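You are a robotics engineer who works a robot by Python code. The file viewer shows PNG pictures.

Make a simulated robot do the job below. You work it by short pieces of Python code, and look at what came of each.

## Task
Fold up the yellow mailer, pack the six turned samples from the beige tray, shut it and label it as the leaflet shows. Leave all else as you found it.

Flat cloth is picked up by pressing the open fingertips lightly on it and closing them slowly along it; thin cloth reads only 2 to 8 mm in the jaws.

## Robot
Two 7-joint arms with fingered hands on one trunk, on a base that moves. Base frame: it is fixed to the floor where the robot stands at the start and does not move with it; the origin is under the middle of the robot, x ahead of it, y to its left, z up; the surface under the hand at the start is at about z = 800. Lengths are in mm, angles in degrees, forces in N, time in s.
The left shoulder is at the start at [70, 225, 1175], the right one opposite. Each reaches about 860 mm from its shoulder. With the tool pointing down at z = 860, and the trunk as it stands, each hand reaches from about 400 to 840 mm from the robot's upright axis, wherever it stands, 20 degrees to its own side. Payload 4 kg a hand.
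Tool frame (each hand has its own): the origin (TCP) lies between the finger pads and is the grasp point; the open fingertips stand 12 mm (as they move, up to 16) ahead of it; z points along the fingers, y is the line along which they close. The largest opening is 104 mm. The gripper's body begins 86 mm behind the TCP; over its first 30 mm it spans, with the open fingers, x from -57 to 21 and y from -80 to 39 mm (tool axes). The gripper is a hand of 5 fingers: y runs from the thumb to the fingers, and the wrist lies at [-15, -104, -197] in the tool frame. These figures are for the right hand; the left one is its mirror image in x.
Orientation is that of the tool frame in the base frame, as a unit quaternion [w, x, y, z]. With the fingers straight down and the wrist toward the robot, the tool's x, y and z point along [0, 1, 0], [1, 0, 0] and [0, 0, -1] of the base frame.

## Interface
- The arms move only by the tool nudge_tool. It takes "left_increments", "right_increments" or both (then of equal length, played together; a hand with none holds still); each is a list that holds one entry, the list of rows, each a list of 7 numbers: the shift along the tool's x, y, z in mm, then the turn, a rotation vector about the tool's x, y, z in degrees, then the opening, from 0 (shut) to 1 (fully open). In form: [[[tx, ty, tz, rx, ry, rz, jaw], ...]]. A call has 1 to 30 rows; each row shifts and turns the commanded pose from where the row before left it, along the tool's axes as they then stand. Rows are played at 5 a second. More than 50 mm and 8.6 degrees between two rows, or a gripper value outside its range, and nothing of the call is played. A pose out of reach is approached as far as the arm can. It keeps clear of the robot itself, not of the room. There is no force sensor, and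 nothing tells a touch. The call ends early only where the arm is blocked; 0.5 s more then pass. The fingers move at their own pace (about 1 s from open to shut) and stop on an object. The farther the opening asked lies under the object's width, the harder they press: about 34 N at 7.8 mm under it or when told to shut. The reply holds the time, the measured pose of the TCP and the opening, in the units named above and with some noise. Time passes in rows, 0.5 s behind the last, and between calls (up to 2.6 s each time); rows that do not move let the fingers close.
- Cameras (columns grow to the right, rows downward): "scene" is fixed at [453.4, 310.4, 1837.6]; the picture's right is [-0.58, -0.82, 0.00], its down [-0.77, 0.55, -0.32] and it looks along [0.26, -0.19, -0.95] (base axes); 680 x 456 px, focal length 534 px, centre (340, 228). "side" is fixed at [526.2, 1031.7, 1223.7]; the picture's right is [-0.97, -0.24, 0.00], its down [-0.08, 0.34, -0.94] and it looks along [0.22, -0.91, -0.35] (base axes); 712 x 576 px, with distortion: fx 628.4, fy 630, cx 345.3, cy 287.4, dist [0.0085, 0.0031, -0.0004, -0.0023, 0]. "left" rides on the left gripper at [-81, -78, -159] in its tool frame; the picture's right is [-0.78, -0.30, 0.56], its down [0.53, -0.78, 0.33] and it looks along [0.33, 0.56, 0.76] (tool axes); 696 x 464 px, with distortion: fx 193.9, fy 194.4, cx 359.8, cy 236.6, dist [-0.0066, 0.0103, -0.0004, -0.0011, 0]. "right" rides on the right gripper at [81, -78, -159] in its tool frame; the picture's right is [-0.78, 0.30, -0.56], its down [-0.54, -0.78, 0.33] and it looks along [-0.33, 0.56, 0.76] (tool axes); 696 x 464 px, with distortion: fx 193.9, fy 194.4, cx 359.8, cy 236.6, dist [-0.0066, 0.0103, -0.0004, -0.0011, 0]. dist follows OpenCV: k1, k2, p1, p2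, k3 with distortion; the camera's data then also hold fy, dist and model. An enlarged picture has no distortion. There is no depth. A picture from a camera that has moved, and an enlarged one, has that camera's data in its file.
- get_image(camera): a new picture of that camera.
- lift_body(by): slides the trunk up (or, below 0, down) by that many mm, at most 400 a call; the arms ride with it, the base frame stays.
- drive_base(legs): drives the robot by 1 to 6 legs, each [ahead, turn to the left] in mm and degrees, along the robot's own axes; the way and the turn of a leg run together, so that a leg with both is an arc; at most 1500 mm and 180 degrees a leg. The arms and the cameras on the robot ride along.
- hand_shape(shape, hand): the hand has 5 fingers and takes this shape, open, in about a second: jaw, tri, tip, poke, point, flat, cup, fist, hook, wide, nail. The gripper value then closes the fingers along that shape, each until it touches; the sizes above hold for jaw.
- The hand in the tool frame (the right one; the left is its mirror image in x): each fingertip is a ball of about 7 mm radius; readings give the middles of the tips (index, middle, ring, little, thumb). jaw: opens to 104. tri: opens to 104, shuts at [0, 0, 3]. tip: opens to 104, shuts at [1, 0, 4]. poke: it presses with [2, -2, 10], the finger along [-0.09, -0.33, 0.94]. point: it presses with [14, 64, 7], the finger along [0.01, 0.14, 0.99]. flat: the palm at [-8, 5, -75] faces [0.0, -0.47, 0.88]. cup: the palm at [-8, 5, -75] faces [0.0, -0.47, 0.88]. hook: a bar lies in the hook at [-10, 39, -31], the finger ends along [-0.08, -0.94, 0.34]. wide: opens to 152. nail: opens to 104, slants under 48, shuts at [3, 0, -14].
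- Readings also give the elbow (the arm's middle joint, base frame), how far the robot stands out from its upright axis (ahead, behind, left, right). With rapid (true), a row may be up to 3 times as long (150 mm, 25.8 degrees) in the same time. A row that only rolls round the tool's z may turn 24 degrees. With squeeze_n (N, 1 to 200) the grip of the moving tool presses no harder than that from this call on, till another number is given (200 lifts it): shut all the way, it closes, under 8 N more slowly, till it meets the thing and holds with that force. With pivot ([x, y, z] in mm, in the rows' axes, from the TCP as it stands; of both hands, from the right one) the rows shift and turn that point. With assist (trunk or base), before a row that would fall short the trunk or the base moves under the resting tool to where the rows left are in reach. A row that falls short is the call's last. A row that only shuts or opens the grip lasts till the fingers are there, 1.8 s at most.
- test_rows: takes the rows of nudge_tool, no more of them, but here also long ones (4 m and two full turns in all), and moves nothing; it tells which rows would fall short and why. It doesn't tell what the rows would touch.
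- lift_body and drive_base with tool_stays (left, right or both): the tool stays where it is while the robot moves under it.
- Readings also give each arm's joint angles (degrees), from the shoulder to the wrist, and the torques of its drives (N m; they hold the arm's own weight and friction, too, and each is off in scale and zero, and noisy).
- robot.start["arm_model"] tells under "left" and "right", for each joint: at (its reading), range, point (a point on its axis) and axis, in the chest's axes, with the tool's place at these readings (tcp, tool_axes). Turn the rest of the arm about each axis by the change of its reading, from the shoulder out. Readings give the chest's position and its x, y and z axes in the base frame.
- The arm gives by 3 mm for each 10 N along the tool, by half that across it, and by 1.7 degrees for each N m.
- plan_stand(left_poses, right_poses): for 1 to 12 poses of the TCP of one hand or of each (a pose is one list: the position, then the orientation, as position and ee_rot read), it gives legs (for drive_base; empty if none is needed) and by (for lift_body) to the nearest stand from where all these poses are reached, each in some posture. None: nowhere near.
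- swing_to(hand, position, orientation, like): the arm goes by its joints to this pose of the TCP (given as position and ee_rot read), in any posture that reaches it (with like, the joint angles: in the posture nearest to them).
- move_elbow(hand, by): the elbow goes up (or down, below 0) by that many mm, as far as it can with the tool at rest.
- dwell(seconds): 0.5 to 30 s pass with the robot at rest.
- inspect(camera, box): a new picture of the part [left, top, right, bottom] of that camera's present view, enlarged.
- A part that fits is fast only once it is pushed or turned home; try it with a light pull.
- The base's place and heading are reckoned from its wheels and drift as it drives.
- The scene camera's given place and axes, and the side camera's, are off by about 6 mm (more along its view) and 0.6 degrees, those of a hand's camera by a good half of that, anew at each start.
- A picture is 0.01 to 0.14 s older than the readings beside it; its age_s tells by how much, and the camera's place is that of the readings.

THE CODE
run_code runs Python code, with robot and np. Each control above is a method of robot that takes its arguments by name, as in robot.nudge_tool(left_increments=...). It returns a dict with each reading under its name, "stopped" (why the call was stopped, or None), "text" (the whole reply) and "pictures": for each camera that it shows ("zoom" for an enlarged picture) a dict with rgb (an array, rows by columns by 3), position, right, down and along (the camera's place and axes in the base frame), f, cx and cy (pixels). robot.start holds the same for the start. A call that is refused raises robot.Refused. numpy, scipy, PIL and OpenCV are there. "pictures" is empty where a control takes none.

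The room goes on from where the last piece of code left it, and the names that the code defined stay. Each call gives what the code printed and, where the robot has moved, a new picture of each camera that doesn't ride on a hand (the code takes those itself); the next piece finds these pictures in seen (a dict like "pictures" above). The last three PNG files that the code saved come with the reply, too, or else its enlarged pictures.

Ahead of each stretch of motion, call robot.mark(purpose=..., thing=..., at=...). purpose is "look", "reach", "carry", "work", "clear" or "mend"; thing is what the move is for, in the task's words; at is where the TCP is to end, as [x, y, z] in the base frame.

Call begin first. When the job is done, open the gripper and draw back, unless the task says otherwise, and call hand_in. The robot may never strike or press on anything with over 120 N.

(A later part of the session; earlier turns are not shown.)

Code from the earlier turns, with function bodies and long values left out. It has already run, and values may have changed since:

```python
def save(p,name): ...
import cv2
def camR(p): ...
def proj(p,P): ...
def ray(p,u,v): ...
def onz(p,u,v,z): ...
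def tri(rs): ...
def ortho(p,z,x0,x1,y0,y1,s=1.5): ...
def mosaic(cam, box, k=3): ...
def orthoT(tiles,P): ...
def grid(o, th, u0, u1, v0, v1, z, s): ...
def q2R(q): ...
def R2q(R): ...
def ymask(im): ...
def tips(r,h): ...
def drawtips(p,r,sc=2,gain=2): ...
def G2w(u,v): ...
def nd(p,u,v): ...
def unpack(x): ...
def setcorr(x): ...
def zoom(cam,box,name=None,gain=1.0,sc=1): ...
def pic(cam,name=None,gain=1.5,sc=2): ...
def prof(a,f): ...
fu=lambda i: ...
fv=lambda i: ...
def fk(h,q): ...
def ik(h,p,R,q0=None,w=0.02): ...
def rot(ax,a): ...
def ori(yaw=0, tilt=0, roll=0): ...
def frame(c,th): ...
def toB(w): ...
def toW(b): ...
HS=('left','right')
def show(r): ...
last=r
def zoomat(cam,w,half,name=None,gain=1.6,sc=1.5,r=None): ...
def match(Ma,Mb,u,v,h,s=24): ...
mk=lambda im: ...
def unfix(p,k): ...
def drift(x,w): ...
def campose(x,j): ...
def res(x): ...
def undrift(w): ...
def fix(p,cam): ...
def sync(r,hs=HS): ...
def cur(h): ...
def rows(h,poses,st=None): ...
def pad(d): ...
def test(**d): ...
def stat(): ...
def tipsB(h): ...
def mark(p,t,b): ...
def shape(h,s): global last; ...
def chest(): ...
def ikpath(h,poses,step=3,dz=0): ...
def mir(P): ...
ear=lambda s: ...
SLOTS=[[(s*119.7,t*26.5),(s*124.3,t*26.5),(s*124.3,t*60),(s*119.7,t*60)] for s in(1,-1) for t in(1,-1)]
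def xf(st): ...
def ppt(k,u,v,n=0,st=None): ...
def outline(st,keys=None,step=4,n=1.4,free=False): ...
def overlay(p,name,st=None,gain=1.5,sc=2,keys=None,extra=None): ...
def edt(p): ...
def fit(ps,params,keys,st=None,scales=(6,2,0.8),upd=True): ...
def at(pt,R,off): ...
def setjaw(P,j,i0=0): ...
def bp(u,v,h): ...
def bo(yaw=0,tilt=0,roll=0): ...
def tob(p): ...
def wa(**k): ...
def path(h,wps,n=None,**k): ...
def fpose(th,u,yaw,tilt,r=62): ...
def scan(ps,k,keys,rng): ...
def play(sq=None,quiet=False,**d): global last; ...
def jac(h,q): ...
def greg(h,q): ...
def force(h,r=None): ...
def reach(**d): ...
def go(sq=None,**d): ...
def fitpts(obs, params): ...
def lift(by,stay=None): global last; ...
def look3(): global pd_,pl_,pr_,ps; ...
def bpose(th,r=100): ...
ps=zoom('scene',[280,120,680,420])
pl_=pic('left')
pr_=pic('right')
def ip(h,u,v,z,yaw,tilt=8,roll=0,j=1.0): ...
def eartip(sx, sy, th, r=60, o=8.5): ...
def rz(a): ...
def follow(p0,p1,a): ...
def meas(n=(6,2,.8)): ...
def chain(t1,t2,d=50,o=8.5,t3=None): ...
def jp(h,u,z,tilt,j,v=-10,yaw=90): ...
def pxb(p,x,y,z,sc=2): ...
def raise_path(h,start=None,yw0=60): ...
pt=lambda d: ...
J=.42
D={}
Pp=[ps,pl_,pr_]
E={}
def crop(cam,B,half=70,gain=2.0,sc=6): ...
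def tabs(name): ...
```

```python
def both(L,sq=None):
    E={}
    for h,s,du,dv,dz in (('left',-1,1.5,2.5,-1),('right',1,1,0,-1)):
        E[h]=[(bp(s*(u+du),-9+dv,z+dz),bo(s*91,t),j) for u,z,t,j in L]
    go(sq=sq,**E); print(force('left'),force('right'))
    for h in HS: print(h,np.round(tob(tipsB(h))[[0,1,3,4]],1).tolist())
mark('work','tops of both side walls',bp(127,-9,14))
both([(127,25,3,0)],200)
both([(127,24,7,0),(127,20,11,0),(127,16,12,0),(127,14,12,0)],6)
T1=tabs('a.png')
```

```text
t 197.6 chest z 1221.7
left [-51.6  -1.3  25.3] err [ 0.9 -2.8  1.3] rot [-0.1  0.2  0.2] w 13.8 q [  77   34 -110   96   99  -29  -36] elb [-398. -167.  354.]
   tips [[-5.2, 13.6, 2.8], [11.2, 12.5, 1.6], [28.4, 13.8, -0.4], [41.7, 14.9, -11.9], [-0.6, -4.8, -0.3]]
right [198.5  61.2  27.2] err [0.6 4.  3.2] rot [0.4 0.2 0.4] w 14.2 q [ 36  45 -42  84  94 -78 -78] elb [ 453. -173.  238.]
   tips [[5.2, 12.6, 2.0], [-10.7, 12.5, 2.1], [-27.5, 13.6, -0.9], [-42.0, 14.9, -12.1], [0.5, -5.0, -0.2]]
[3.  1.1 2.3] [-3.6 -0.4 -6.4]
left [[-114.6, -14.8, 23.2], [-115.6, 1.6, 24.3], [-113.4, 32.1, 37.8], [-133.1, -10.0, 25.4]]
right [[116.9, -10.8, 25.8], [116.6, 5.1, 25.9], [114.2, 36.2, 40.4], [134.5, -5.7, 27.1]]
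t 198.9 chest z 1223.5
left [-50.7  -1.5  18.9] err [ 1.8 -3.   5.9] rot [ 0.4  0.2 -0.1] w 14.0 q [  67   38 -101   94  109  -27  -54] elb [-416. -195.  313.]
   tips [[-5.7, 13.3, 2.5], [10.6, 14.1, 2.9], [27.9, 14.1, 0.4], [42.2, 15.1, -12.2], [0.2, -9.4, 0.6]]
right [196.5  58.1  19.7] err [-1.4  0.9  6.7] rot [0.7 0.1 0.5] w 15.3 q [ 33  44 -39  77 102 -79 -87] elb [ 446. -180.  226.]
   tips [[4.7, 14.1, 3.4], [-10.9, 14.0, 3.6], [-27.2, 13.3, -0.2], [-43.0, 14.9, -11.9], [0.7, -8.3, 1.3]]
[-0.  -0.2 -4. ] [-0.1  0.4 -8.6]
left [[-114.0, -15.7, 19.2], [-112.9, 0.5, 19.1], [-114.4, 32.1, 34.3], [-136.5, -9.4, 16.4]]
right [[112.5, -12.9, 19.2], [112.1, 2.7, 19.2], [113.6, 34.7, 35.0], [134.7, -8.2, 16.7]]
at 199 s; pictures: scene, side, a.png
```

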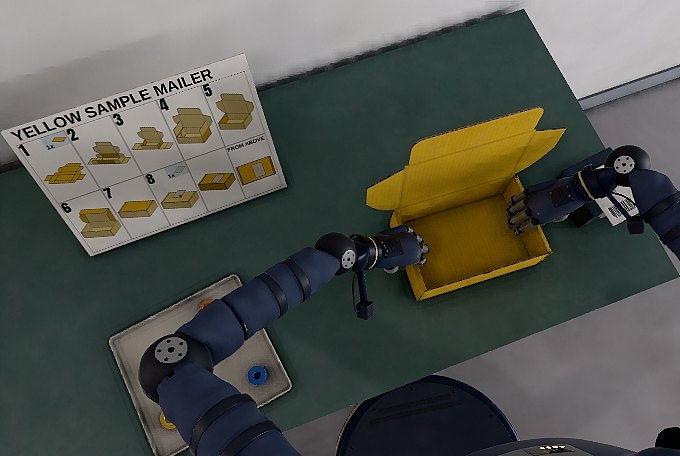

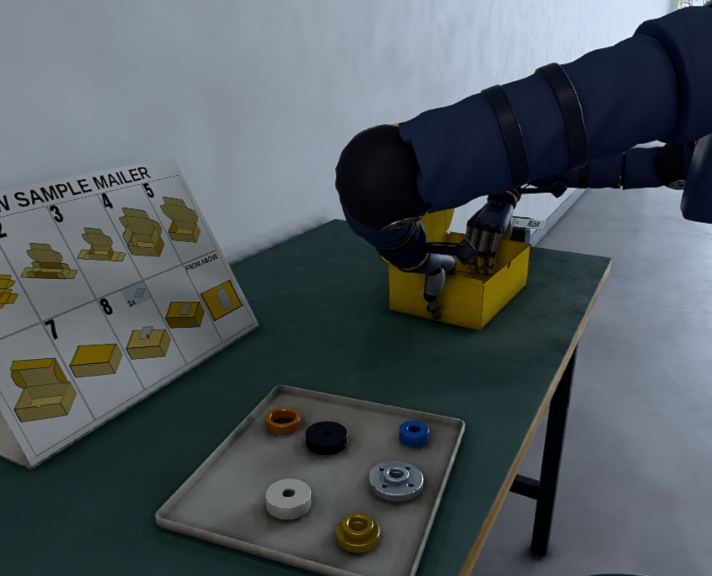

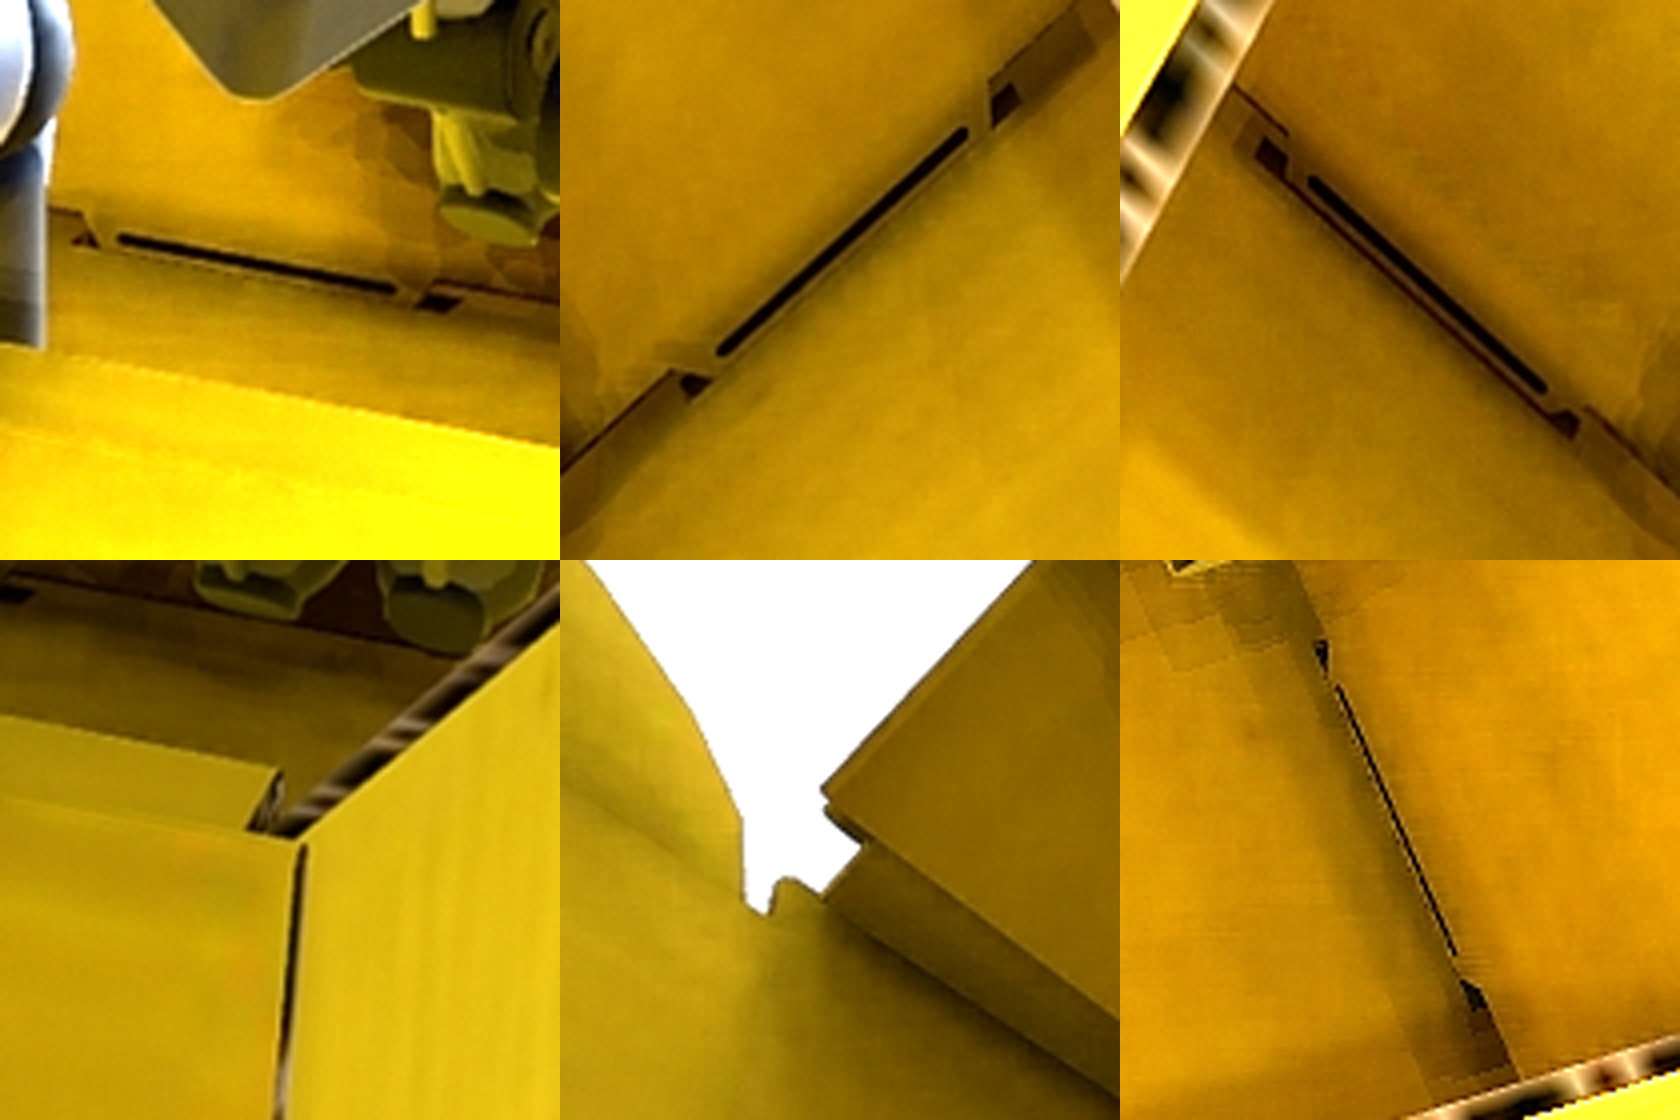

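```python
both([(128,10,12,0),(128,6,12,0),(128,4,12,0)],7)
T2=tabs('a.png')
```

```text
t 200.1 chest z 1224.0
left [-50.1   0.2  14.3] err [ 3.4 -1.1 11.3] rot [ 1.3  0.4 -0.4] w 13.7 q [  66   37 -100   94  109  -27  -55] elb [-409. -196.  310.]
   tips [[-6.0, 11.7, 2.8], [11.5, 12.7, 3.2], [27.9, 14.1, 0.4], [43.3, 16.8, -11.8], [-0.7, -9.7, 2.8]]
right [195.6  59.4  14.2] err [-3.2  1.9 11.2] rot [ 1.7 -0.1  0.8] w 14.4 q [ 33  43 -39  76 101 -78 -88] elb [ 446. -180.  221.]
   tips [[5.9, 13.9, 2.9], [-10.9, 14.0, 3.6], [-27.2, 13.3, -0.2], [-43.0, 14.9, -11.9], [0.8, -8.8, 2.1]]
[ -1.4  -0.4 -11.5] [  0.6   0.4 -18.3]
left [[-114.6, -14.6, 13.8], [-113.1, 2.9, 14.1], [-111.4, 34.3, 30.3], [-135.4, -8.7, 9.5]]
right [[112.3, -12.7, 14.0], [111.5, 4.1, 13.8], [112.7, 35.8, 30.1], [134.5, -6.8, 10.4]]
at 200 s; pictures: scene, side, a.png
```

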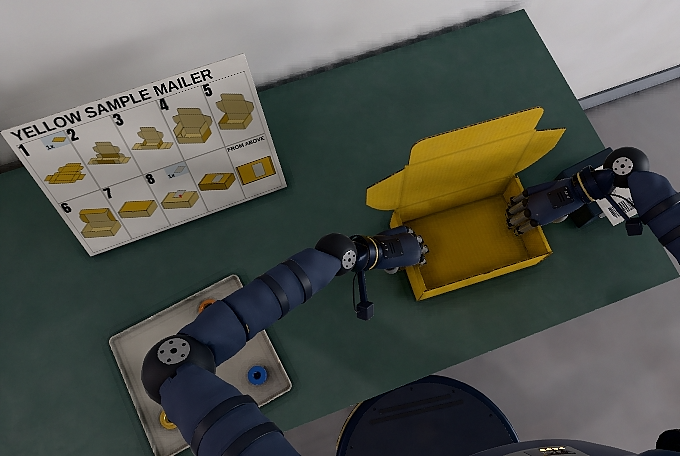

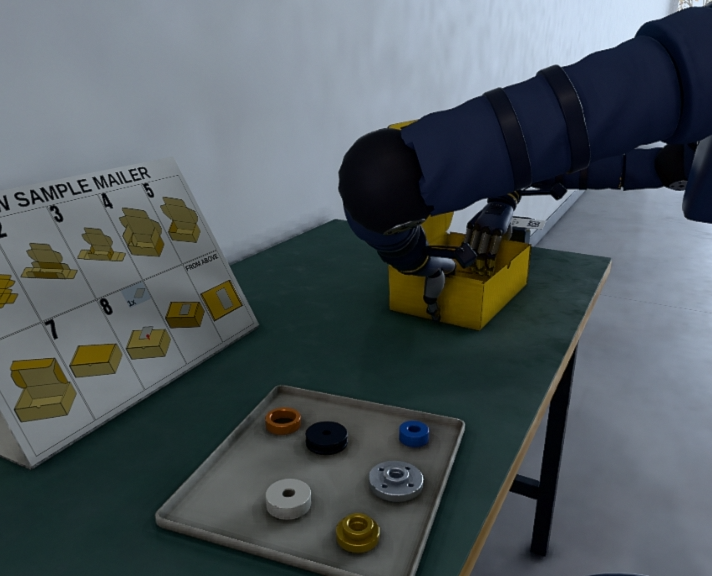

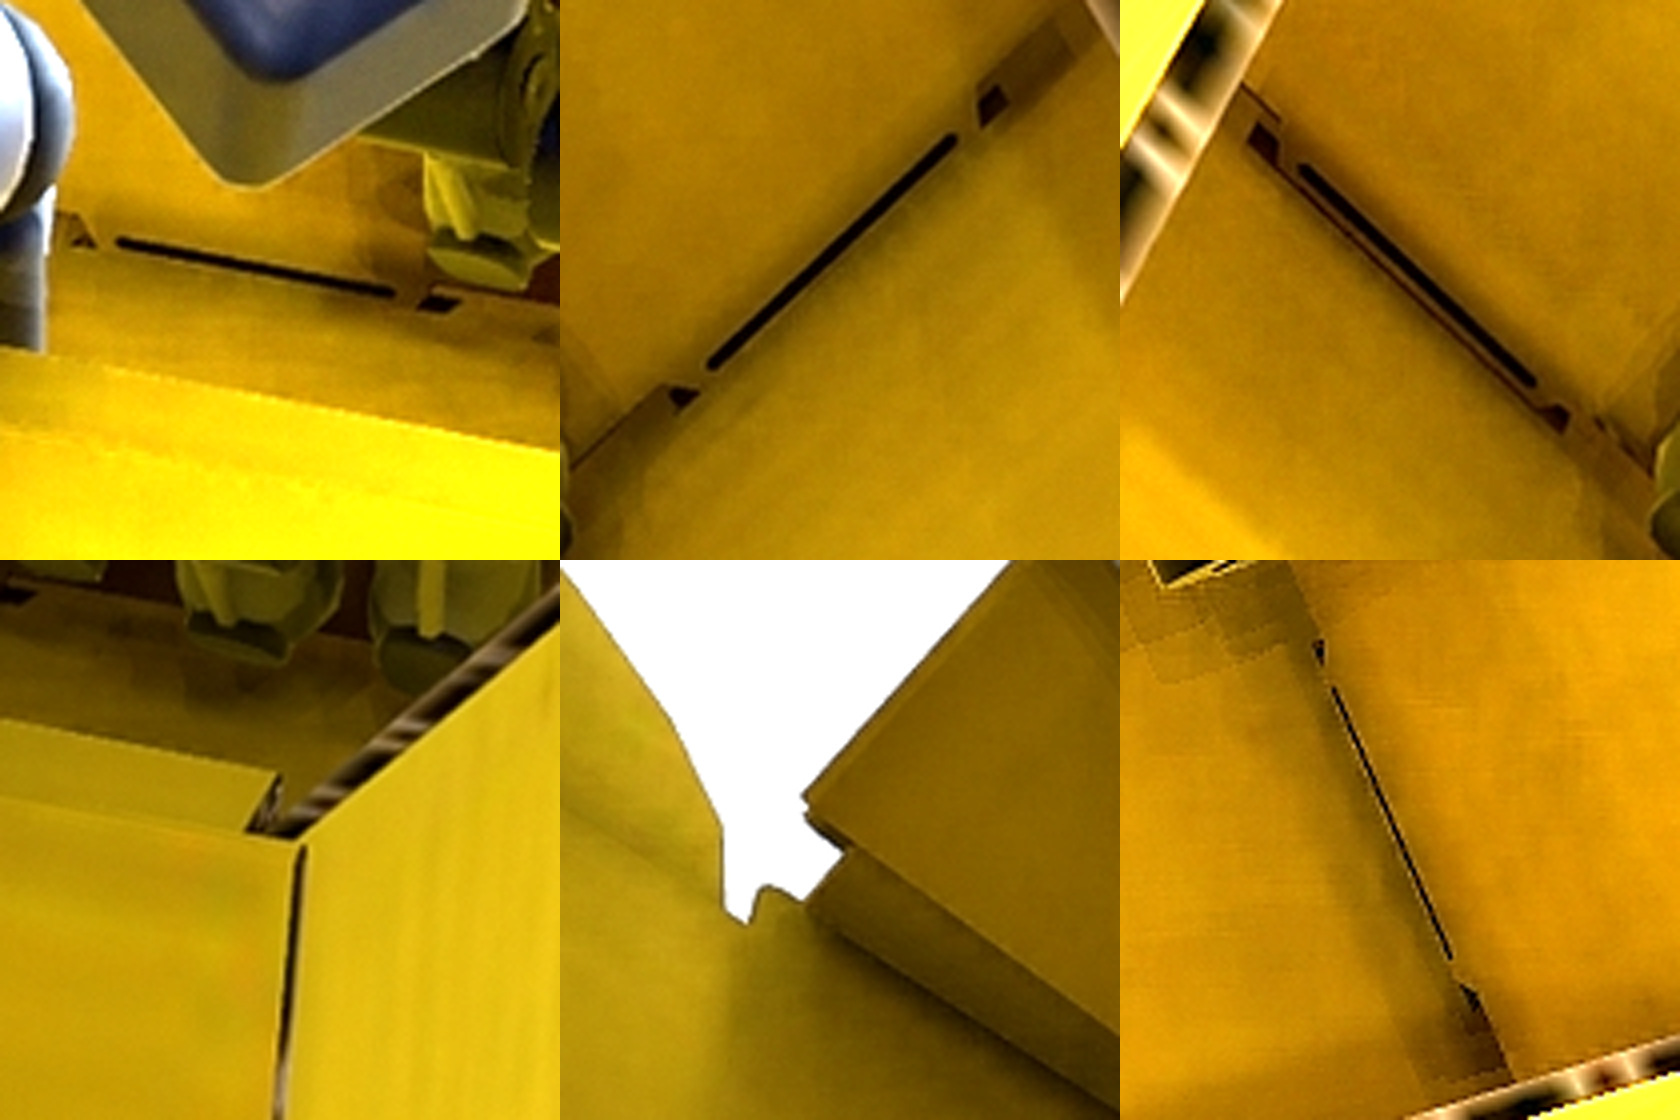

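```python
for sq in (200,4,200):
    go(sq=sq,left=[cur('left')],right=[cur('right')])
print(force('left'),force('right'))
T3=tabs('a.png')
```

```text
t 200.8 chest z 1223.9
left [-51.5  -0.7  13.1] err [ 2.  -1.9 10.1] rot [ 1.4  0.8 -0.8] w 10.7 q [  67   37 -101   94  109  -27  -55] elb [-412. -195.  316.]
   tips [[-5.5, 11.7, 2.8], [10.8, 11.7, 2.2], [26.3, 11.9, 0.0], [42.4, 16.3, -12.9], [-1.0, -6.7, 0.4]]
right [197.1  59.7  12.9] err [-1.8  2.2  9.9] rot [ 1.9 -0.4  1.2] w 12.5 q [ 33  43 -39  76 101 -79 -88] elb [ 446. -180.  221.]
   tips [[2.9, 11.2, 1.5], [-9.8, 9.9, 2.0], [-26.8, 13.0, 0.3], [-43.0, 14.9, -11.9], [1.0, -7.1, 0.5]]
t 201.5 chest z 1223.9
left [-51.1  -0.7  13.4] err [ 2.4 -2.  10.4] rot [ 1.1  0.6 -0.6] w 10.8 q [  66   37 -100   93  109  -27  -55] elb [-409. -196.  310.]
   tips [[-6.3, 11.2, 3.8], [10.9, 11.9, 3.1], [28.3, 11.8, -0.1], [42.3, 17.8, -12.9], [-0.8, -8.8, 1.9]]
right [196.9  60.1  14.1] err [-1.9  2.6 11.1] rot [ 1.9 -0.2  1.1] w 13.3 q [ 33  43 -39  76 101 -78 -88] elb [ 446. -180.  221.]
   tips [[4.8, 12.0, 3.2], [-10.6, 12.5, 2.9], [-26.8, 13.0, 0.3], [-42.2, 16.7, -12.2], [0.6, -7.3, 0.8]]
t 202.2 chest z 1223.9
left [-51.5  -1.   12.8] err [ 2.  -2.3  9.8] rot [ 1.2  0.7 -0.7] w 10.5 q [  66   37 -101   93  109  -27  -55] elb [-409. -196.  310.]
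   tips [[-4.9, 11.0, 2.8], [10.9, 11.9, 3.1], [27.0, 11.5, -0.2], [41.7, 19.1, -12.4], [-0.8, -6.6, 1.3]]
right [197.1  60.5  13.9] err [-1.7  3.1 10.9] rot [ 2.1 -0.4  1.2] w 10.3 q [ 33  43 -39  76 101 -78 -88] elb [ 446. -180.  221.]
   tips [[9.1, 10.9, 2.9], [-10.2, 12.0, 2.3], [-27.9, 10.4, -0.7], [-42.5, 13.5, -13.2], [0.8, -6.8, 1.2]]
[ 0.1 -0.3 -9.8] [  0.6  -2.5 -16.7]
at 202 s; pictures: scene, side, a.png
```

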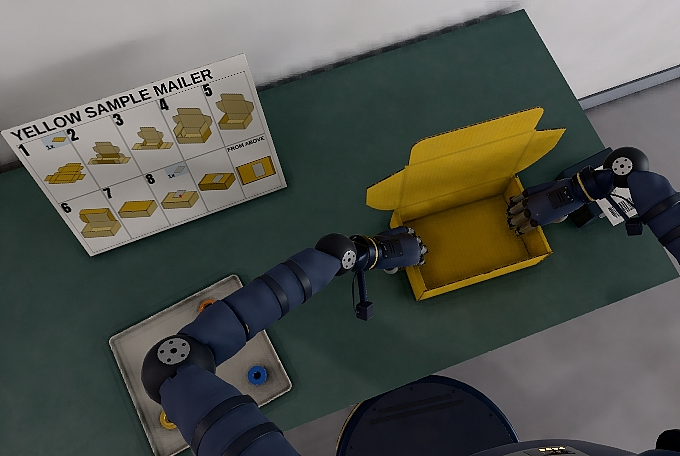

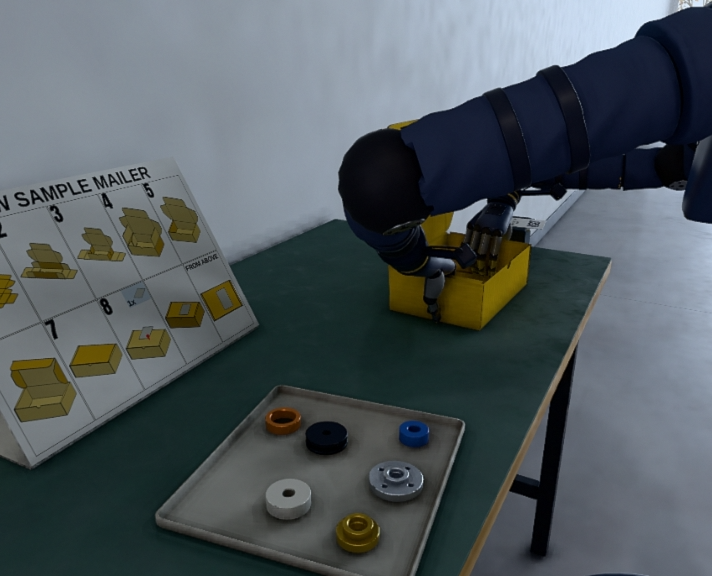

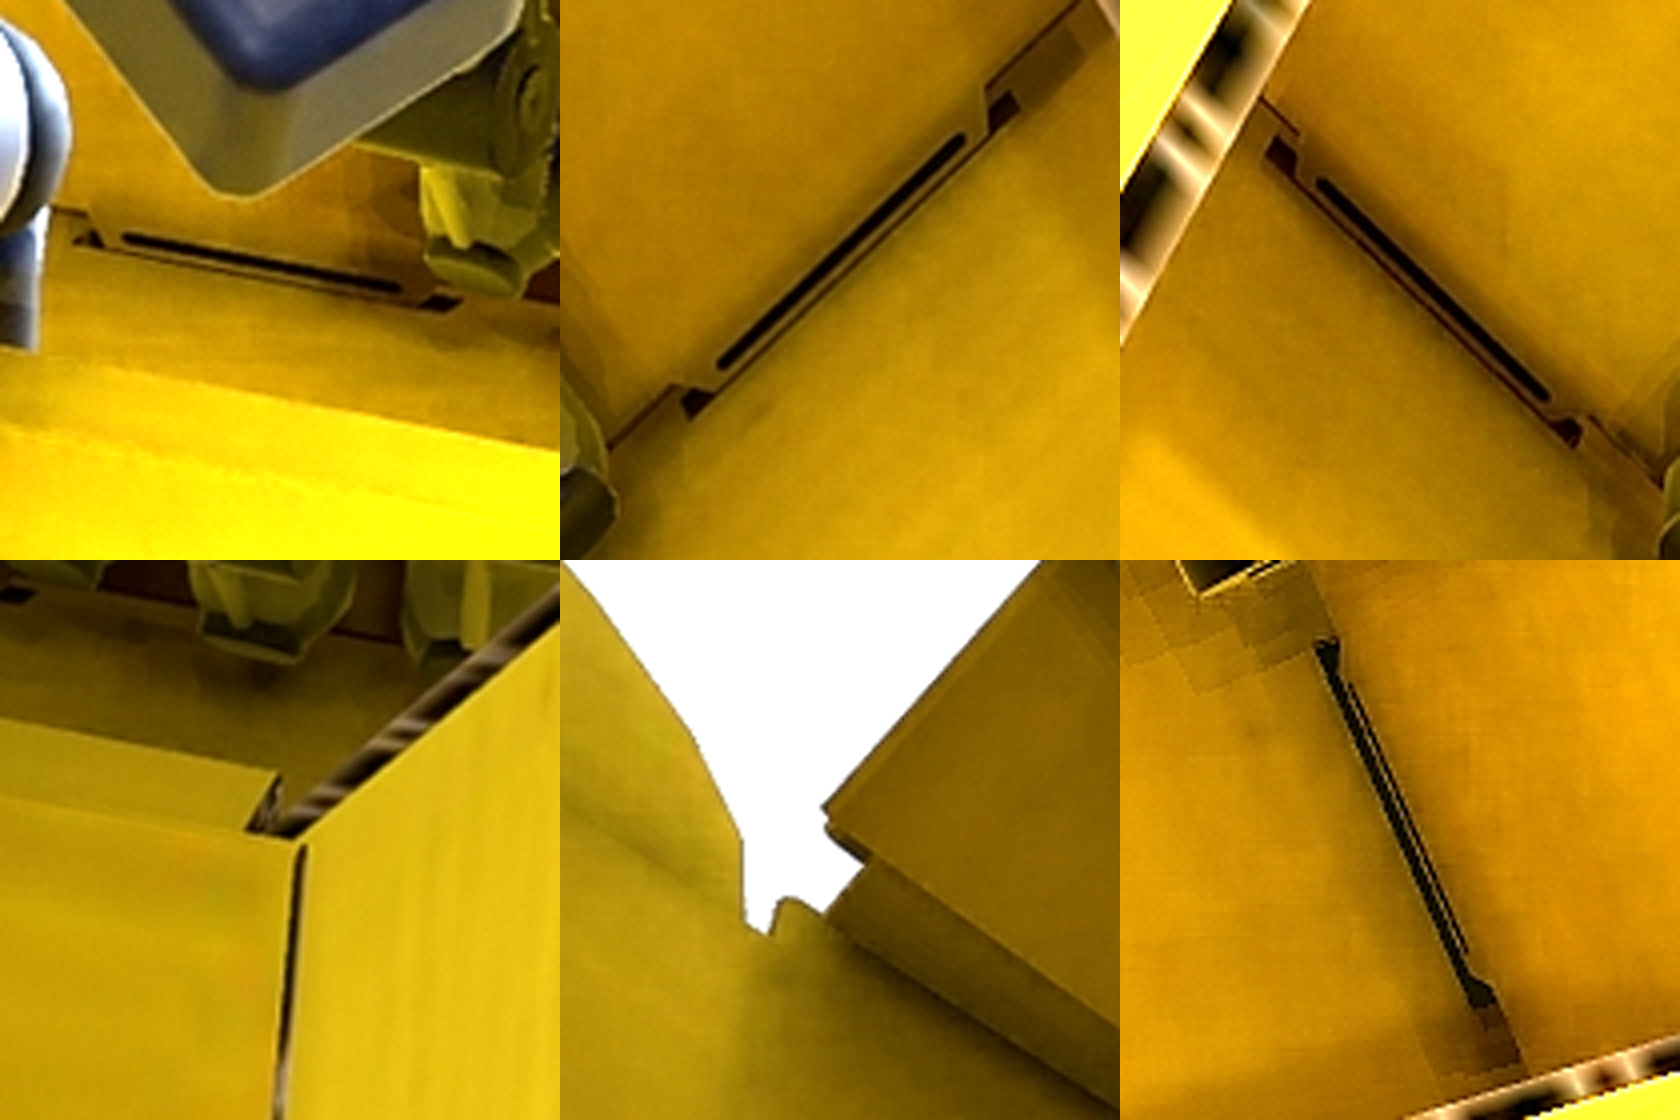

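```python
look3(); fit([ps,pl_,pr_],['B','L'],['L','T','Wl','Wr'],scales=(4,0.8))
mark('clear','side walls of the mailer',bp(127,-9,105))
both([(127.5,8,12,0)],200)
both([(127.5,8,12,.4),(125,22,9,.4),(124,50,5,.4),(124,80,3,.4),(126,103,3,.4)])
T4=tabs('a.png')
zoomat('side',toW(bp(0,0,60)),160,'c.png',2.0,1.6)
```

```text
fit {'B': 83.6, 'L': 1.3} inliers 0.34
t 202.9 chest z 1221.7
left [-51.4  -1.2  13.1] err [ 1.6 -2.6  6.1] rot [ 0.9  0.7 -0.8] w 9.3 q [  67   37 -101   94  109  -27  -54] elb [-411. -197.  314.]
   tips [[-3.8, 11.5, 3.0], [11.3, 10.5, 3.1], [27.0, 11.5, -0.2], [41.7, 19.1, -12.4], [-0.9, -7.1, 0.6]]
right [195.6  61.2  14.3] err [-2.8  3.9  7.3] rot [ 1.7 -0.3  0.8] w 8.0 q [ 33  43 -39  77 101 -78 -88] elb [ 446. -178.  223.]
   tips [[14.8, 9.9, 2.5], [-9.6, 9.9, 2.7], [-27.3, 9.9, -0.4], [-41.9, 14.9, -13.1], [2.4, -8.2, 0.7]]
[ 1.6  1.1 -6.9] [ 2.8 -3.7 -8.9]
left [[-116.3, -13.5, 12.4], [-116.8, 1.6, 12.4], [-110.5, 31.5, 29.8], [-134.9, -10.0, 11.1]]
right [[117.0, -19.6, 13.4], [116.2, 4.7, 13.8], [113.4, 36.5, 31.2], [134.7, -6.6, 11.9]]
t 205.9 chest z 1222.4
left [-47.8  -2.8 104.5] err [ 3.8 -4.5  2.5] rot [0.1 0.3 0.2] w 41.7 q [  86   36 -108  104  100  -34  -28] elb [-412. -171.  396.]
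   tips [[-5.8, 25.6, 3.7], [10.3, 28.2, 3.4], [28.3, 29.0, -0.3], [42.4, 30.4, -12.2], [-0.6, -29.4, 3.5]]
right [193.   58.9 101.3] err [-3.9  1.9 -0.7] rot [-0.1  0.1  0.2] w 42.5 q [ 41  48 -41  91  97 -83 -69] elb [ 461. -161.  261.]
   tips [[5.2, 28.7, 3.4], [-11.3, 27.8, 4.7], [-28.6, 28.3, 1.4], [-43.1, 31.7, -11.6], [0.4, -29.5, 3.3]]
[0.2 0.3 1.6] [0.5 1.1 0.4]
left [[-99.2, -17.9, 102.0], [-96.4, -1.8, 102.5], [-94.5, 30.2, 118.3], [-154.1, -12.0, 99.6]]
right [[94.9, -12.1, 99.5], [95.3, 4.4, 98.1], [91.7, 36.2, 114.6], [152.9, -6.0, 96.4]]
at 206 s; pictures: scene, side, a.png, c.png
```

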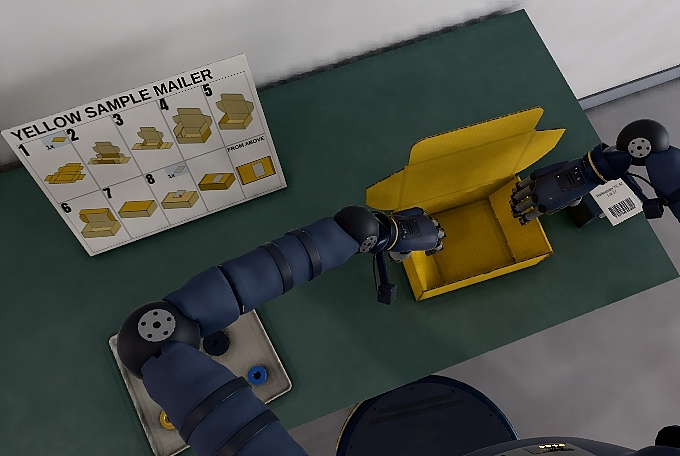

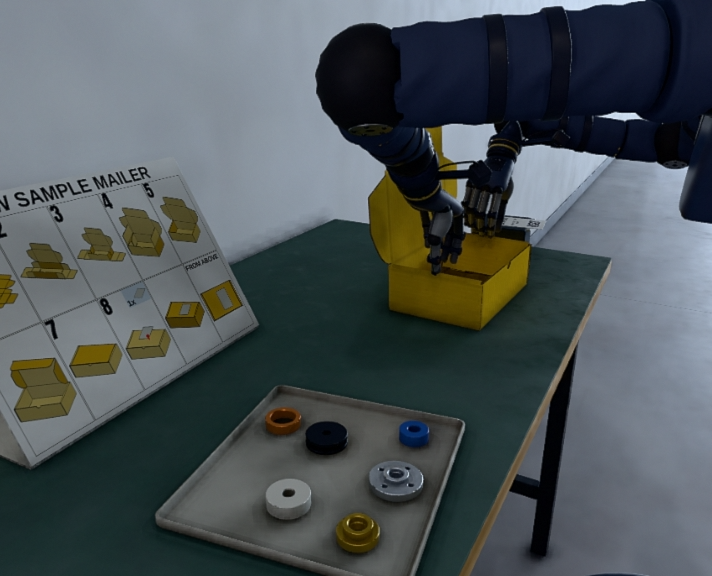

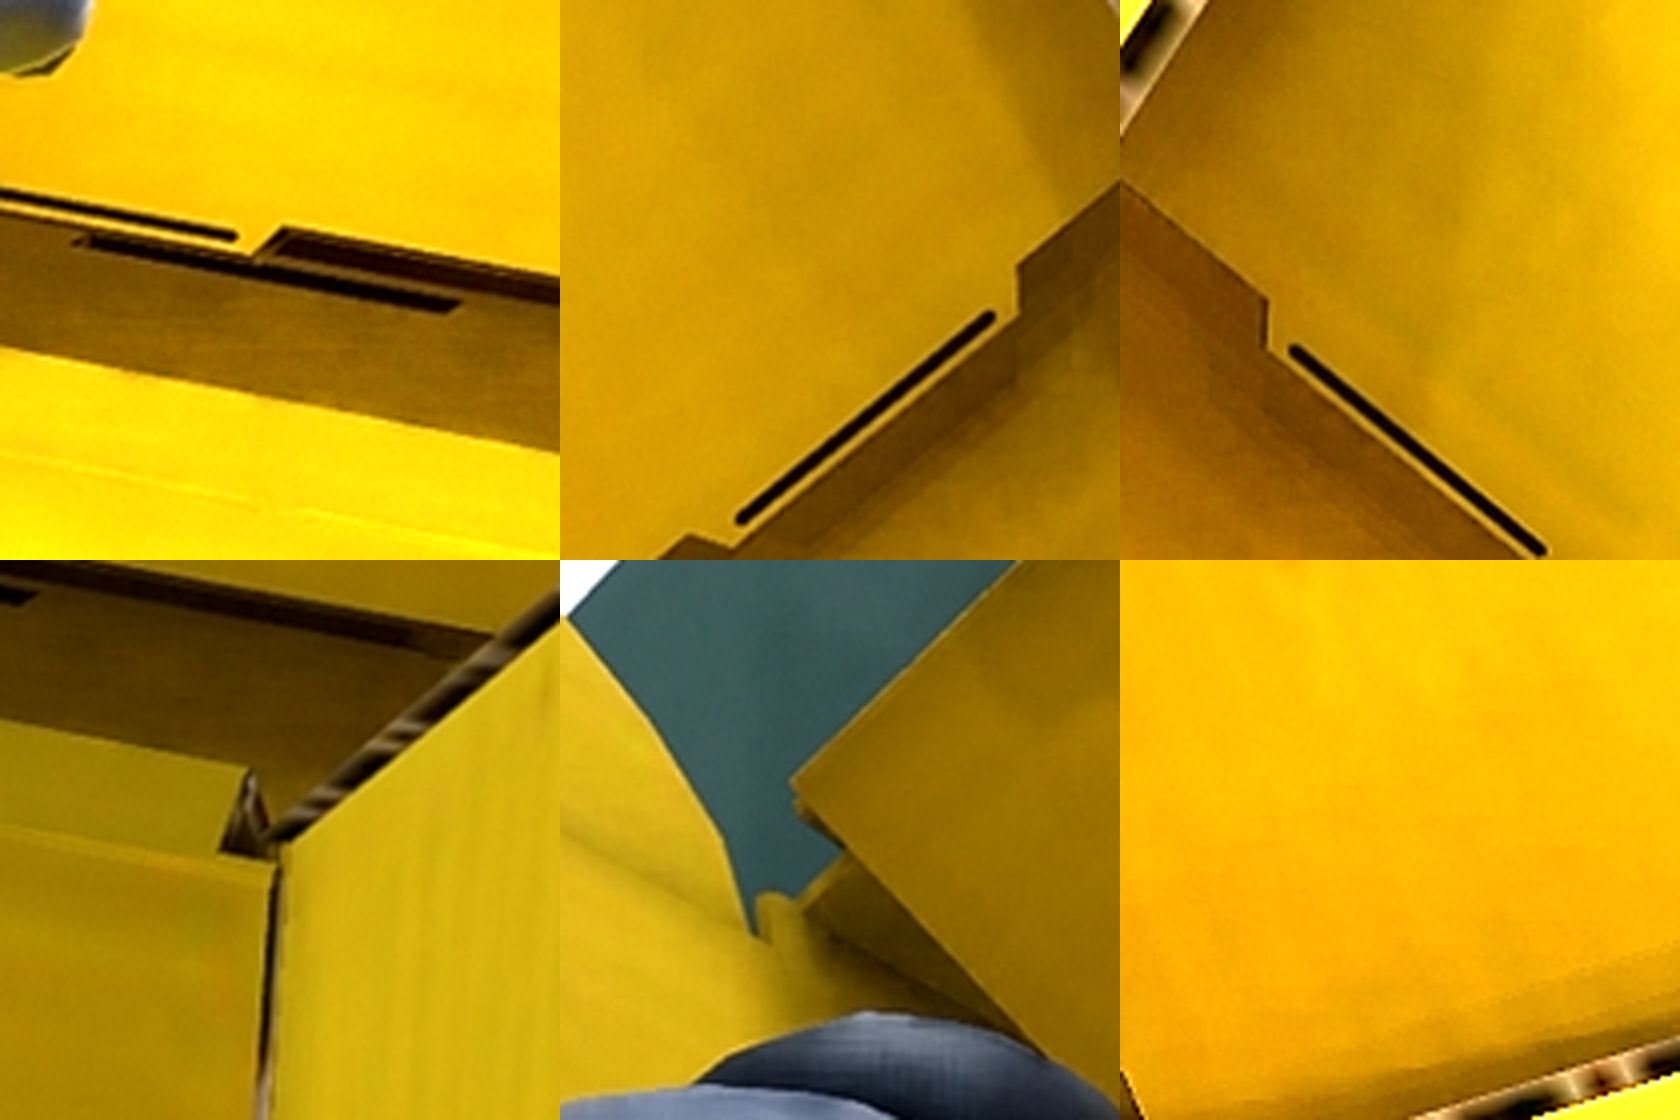

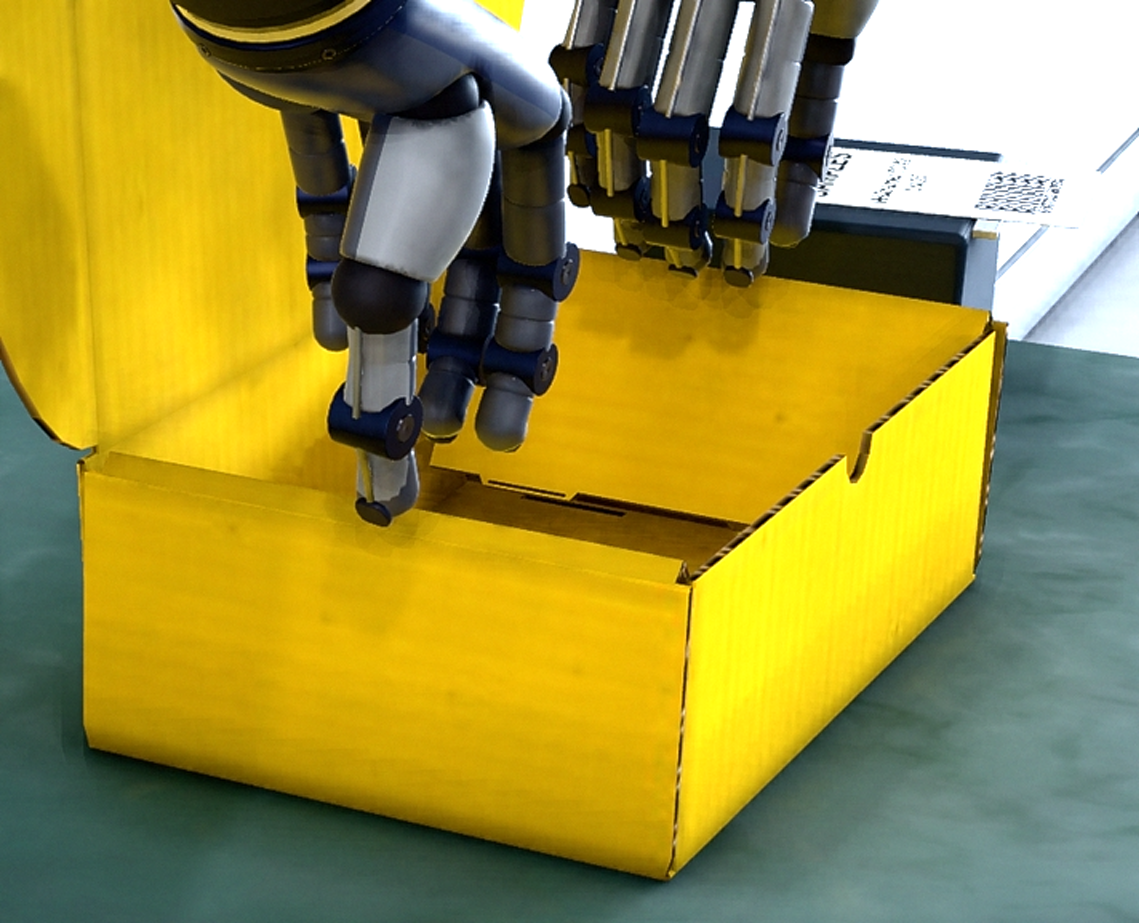

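```python
shape('right','tip'); stat()
zoomat('left',toW(bp(125,0,140)),110,'a.png',1.6,1.8)
zoomat('right',np.array(last['right_position'])+[0,0,30],90,'b.png',2.0,1.6)
zoomat('side',toW(bp(125,0,140)),100,'c.png',2.0,1.6)
```

```text
t 206.8 chest z 1222.4
left [-47.7  -2.7 104.2] err [ 3.8 -4.4  2.2] rot [0.1 0.3 0.1] w 41.7 q [  86   36 -108  104  100  -34  -28] elb [-412. -171.  396.]
   tips [[-5.8, 25.6, 3.7], [10.3, 28.2, 3.4], [28.3, 29.0, -0.3], [42.4, 30.4, -12.2], [-0.6, -29.4, 3.5]]
right [193.   59.2 101.3] err [-3.9  2.2 -0.7] rot [-0.1  0.1  0.2] w 93.5 q [ 41  48 -41  91  97 -83 -69] elb [ 461. -161.  261.]
   tips [[-1.0, 58.0, 1.5], [-8.8, -2.7, -45.6], [-25.7, -7.1, -51.7], [-35.3, -8.1, -55.7], [-0.9, -59.5, 1.7]]
at 210 s; pictures: scene, side, a.png, b.png, c.png
```

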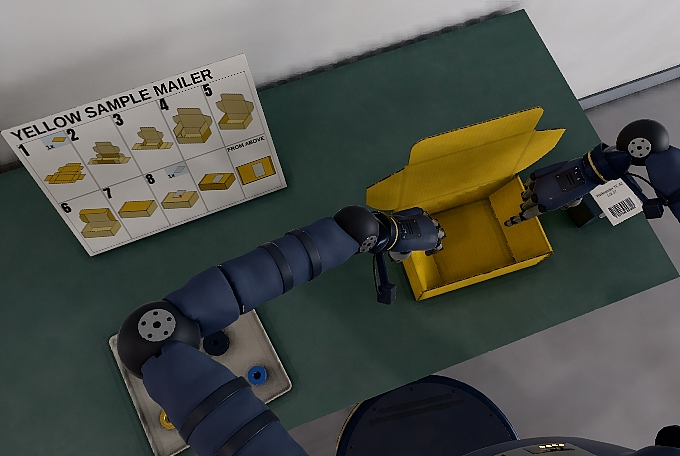

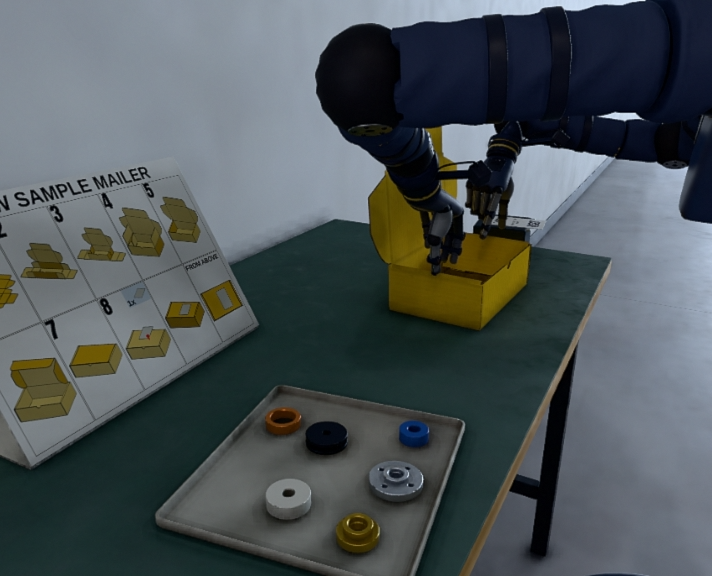

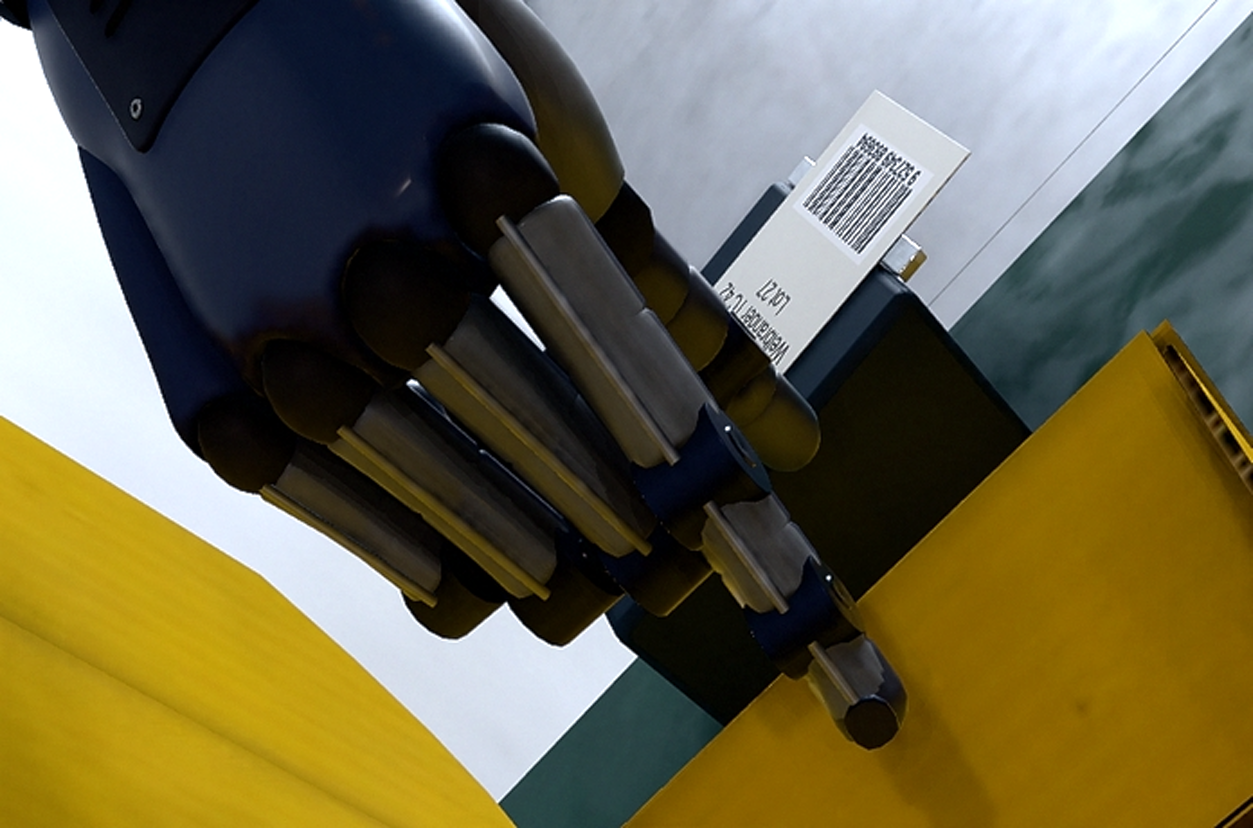

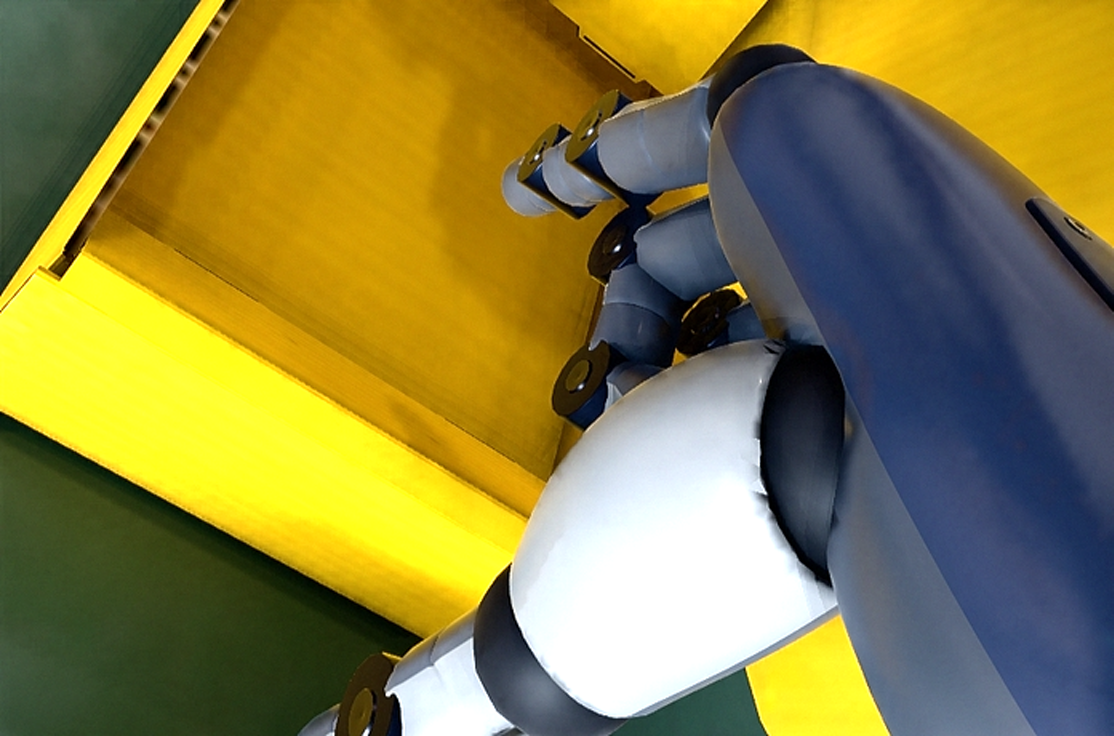

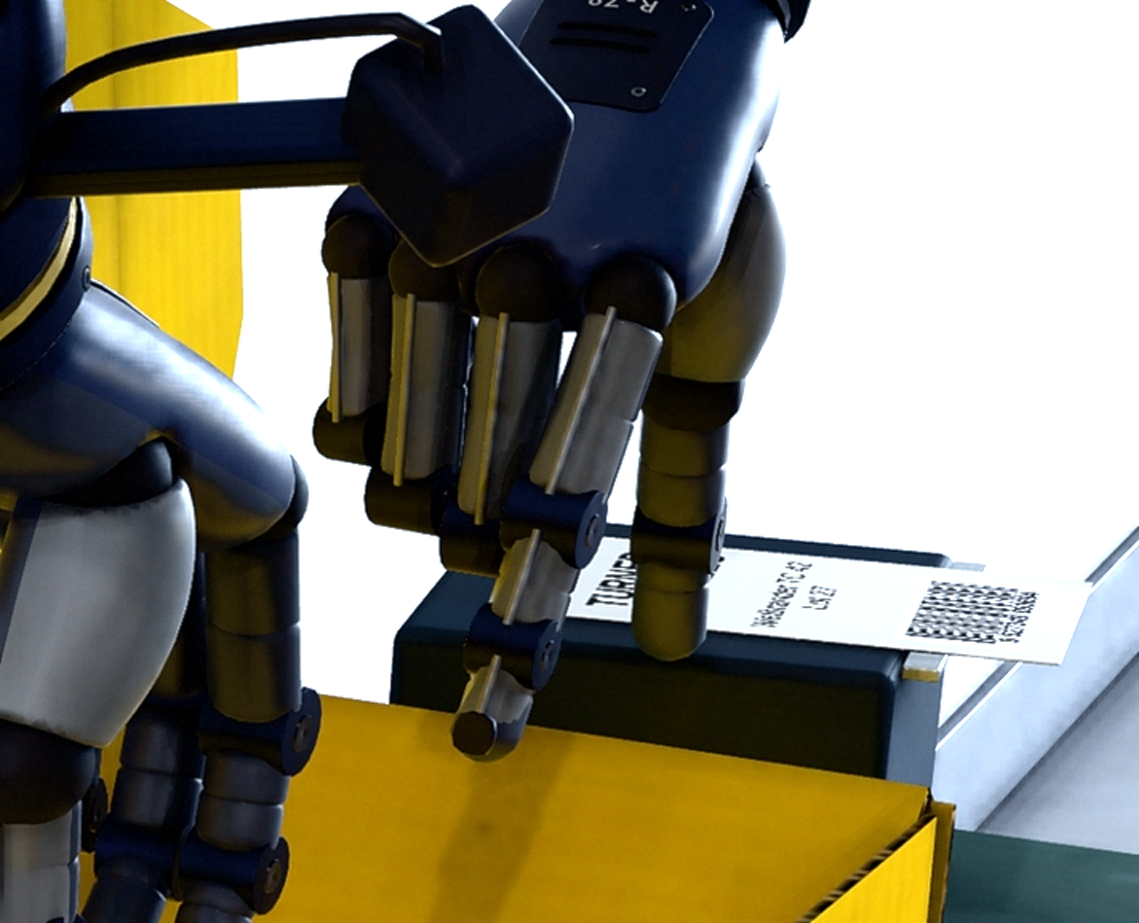

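```python
pb=zoomat('right',np.array(last['right_position'])+[0,0,30],90,'b.png',2.0,1.6)
Rt=q2R(last['right_ee_rot']); Pt=np.array(last['right_position'])
def ontool(p,x,y,x0,sc=1.6):
    d=Rt.T@(onz(p,x/sc,y/sc,700)-p['position']); o=Rt.T@(p['position']-Pt); return np.round(o+d*(x0-o[0])/d[0],1)
for n,x,y,x0 in [('midPIP',612,245,0),('midDIP',578,375,-2),('ringPIP',706,320,-18),('idxPIP',596,128,15),('idxDIP',541,157,10),('idxtip',522,187,-1)]: print(n,ontool(pb,x,y,x0),ontool(pb,x,y,x0-3))
```

```text
midPIP [  0.   25.3 -35.3] [ -3.   29.  -30.8]
midDIP [ -2.    1.4 -32.7] [ -5.    4.2 -28.2]
ringPIP [-18.   18.8 -41.6] [-21.   21.7 -38. ]
idxPIP [ 15.   36.5 -44.2] [ 12.   41.4 -39. ]
idxDIP [ 10.   45.9 -19.1] [  7.   50.9 -13.3]
idxtip [-1.  57.5  6.1] [-4.  62.2 12. ]
at 212 s; pictures: b.png
```

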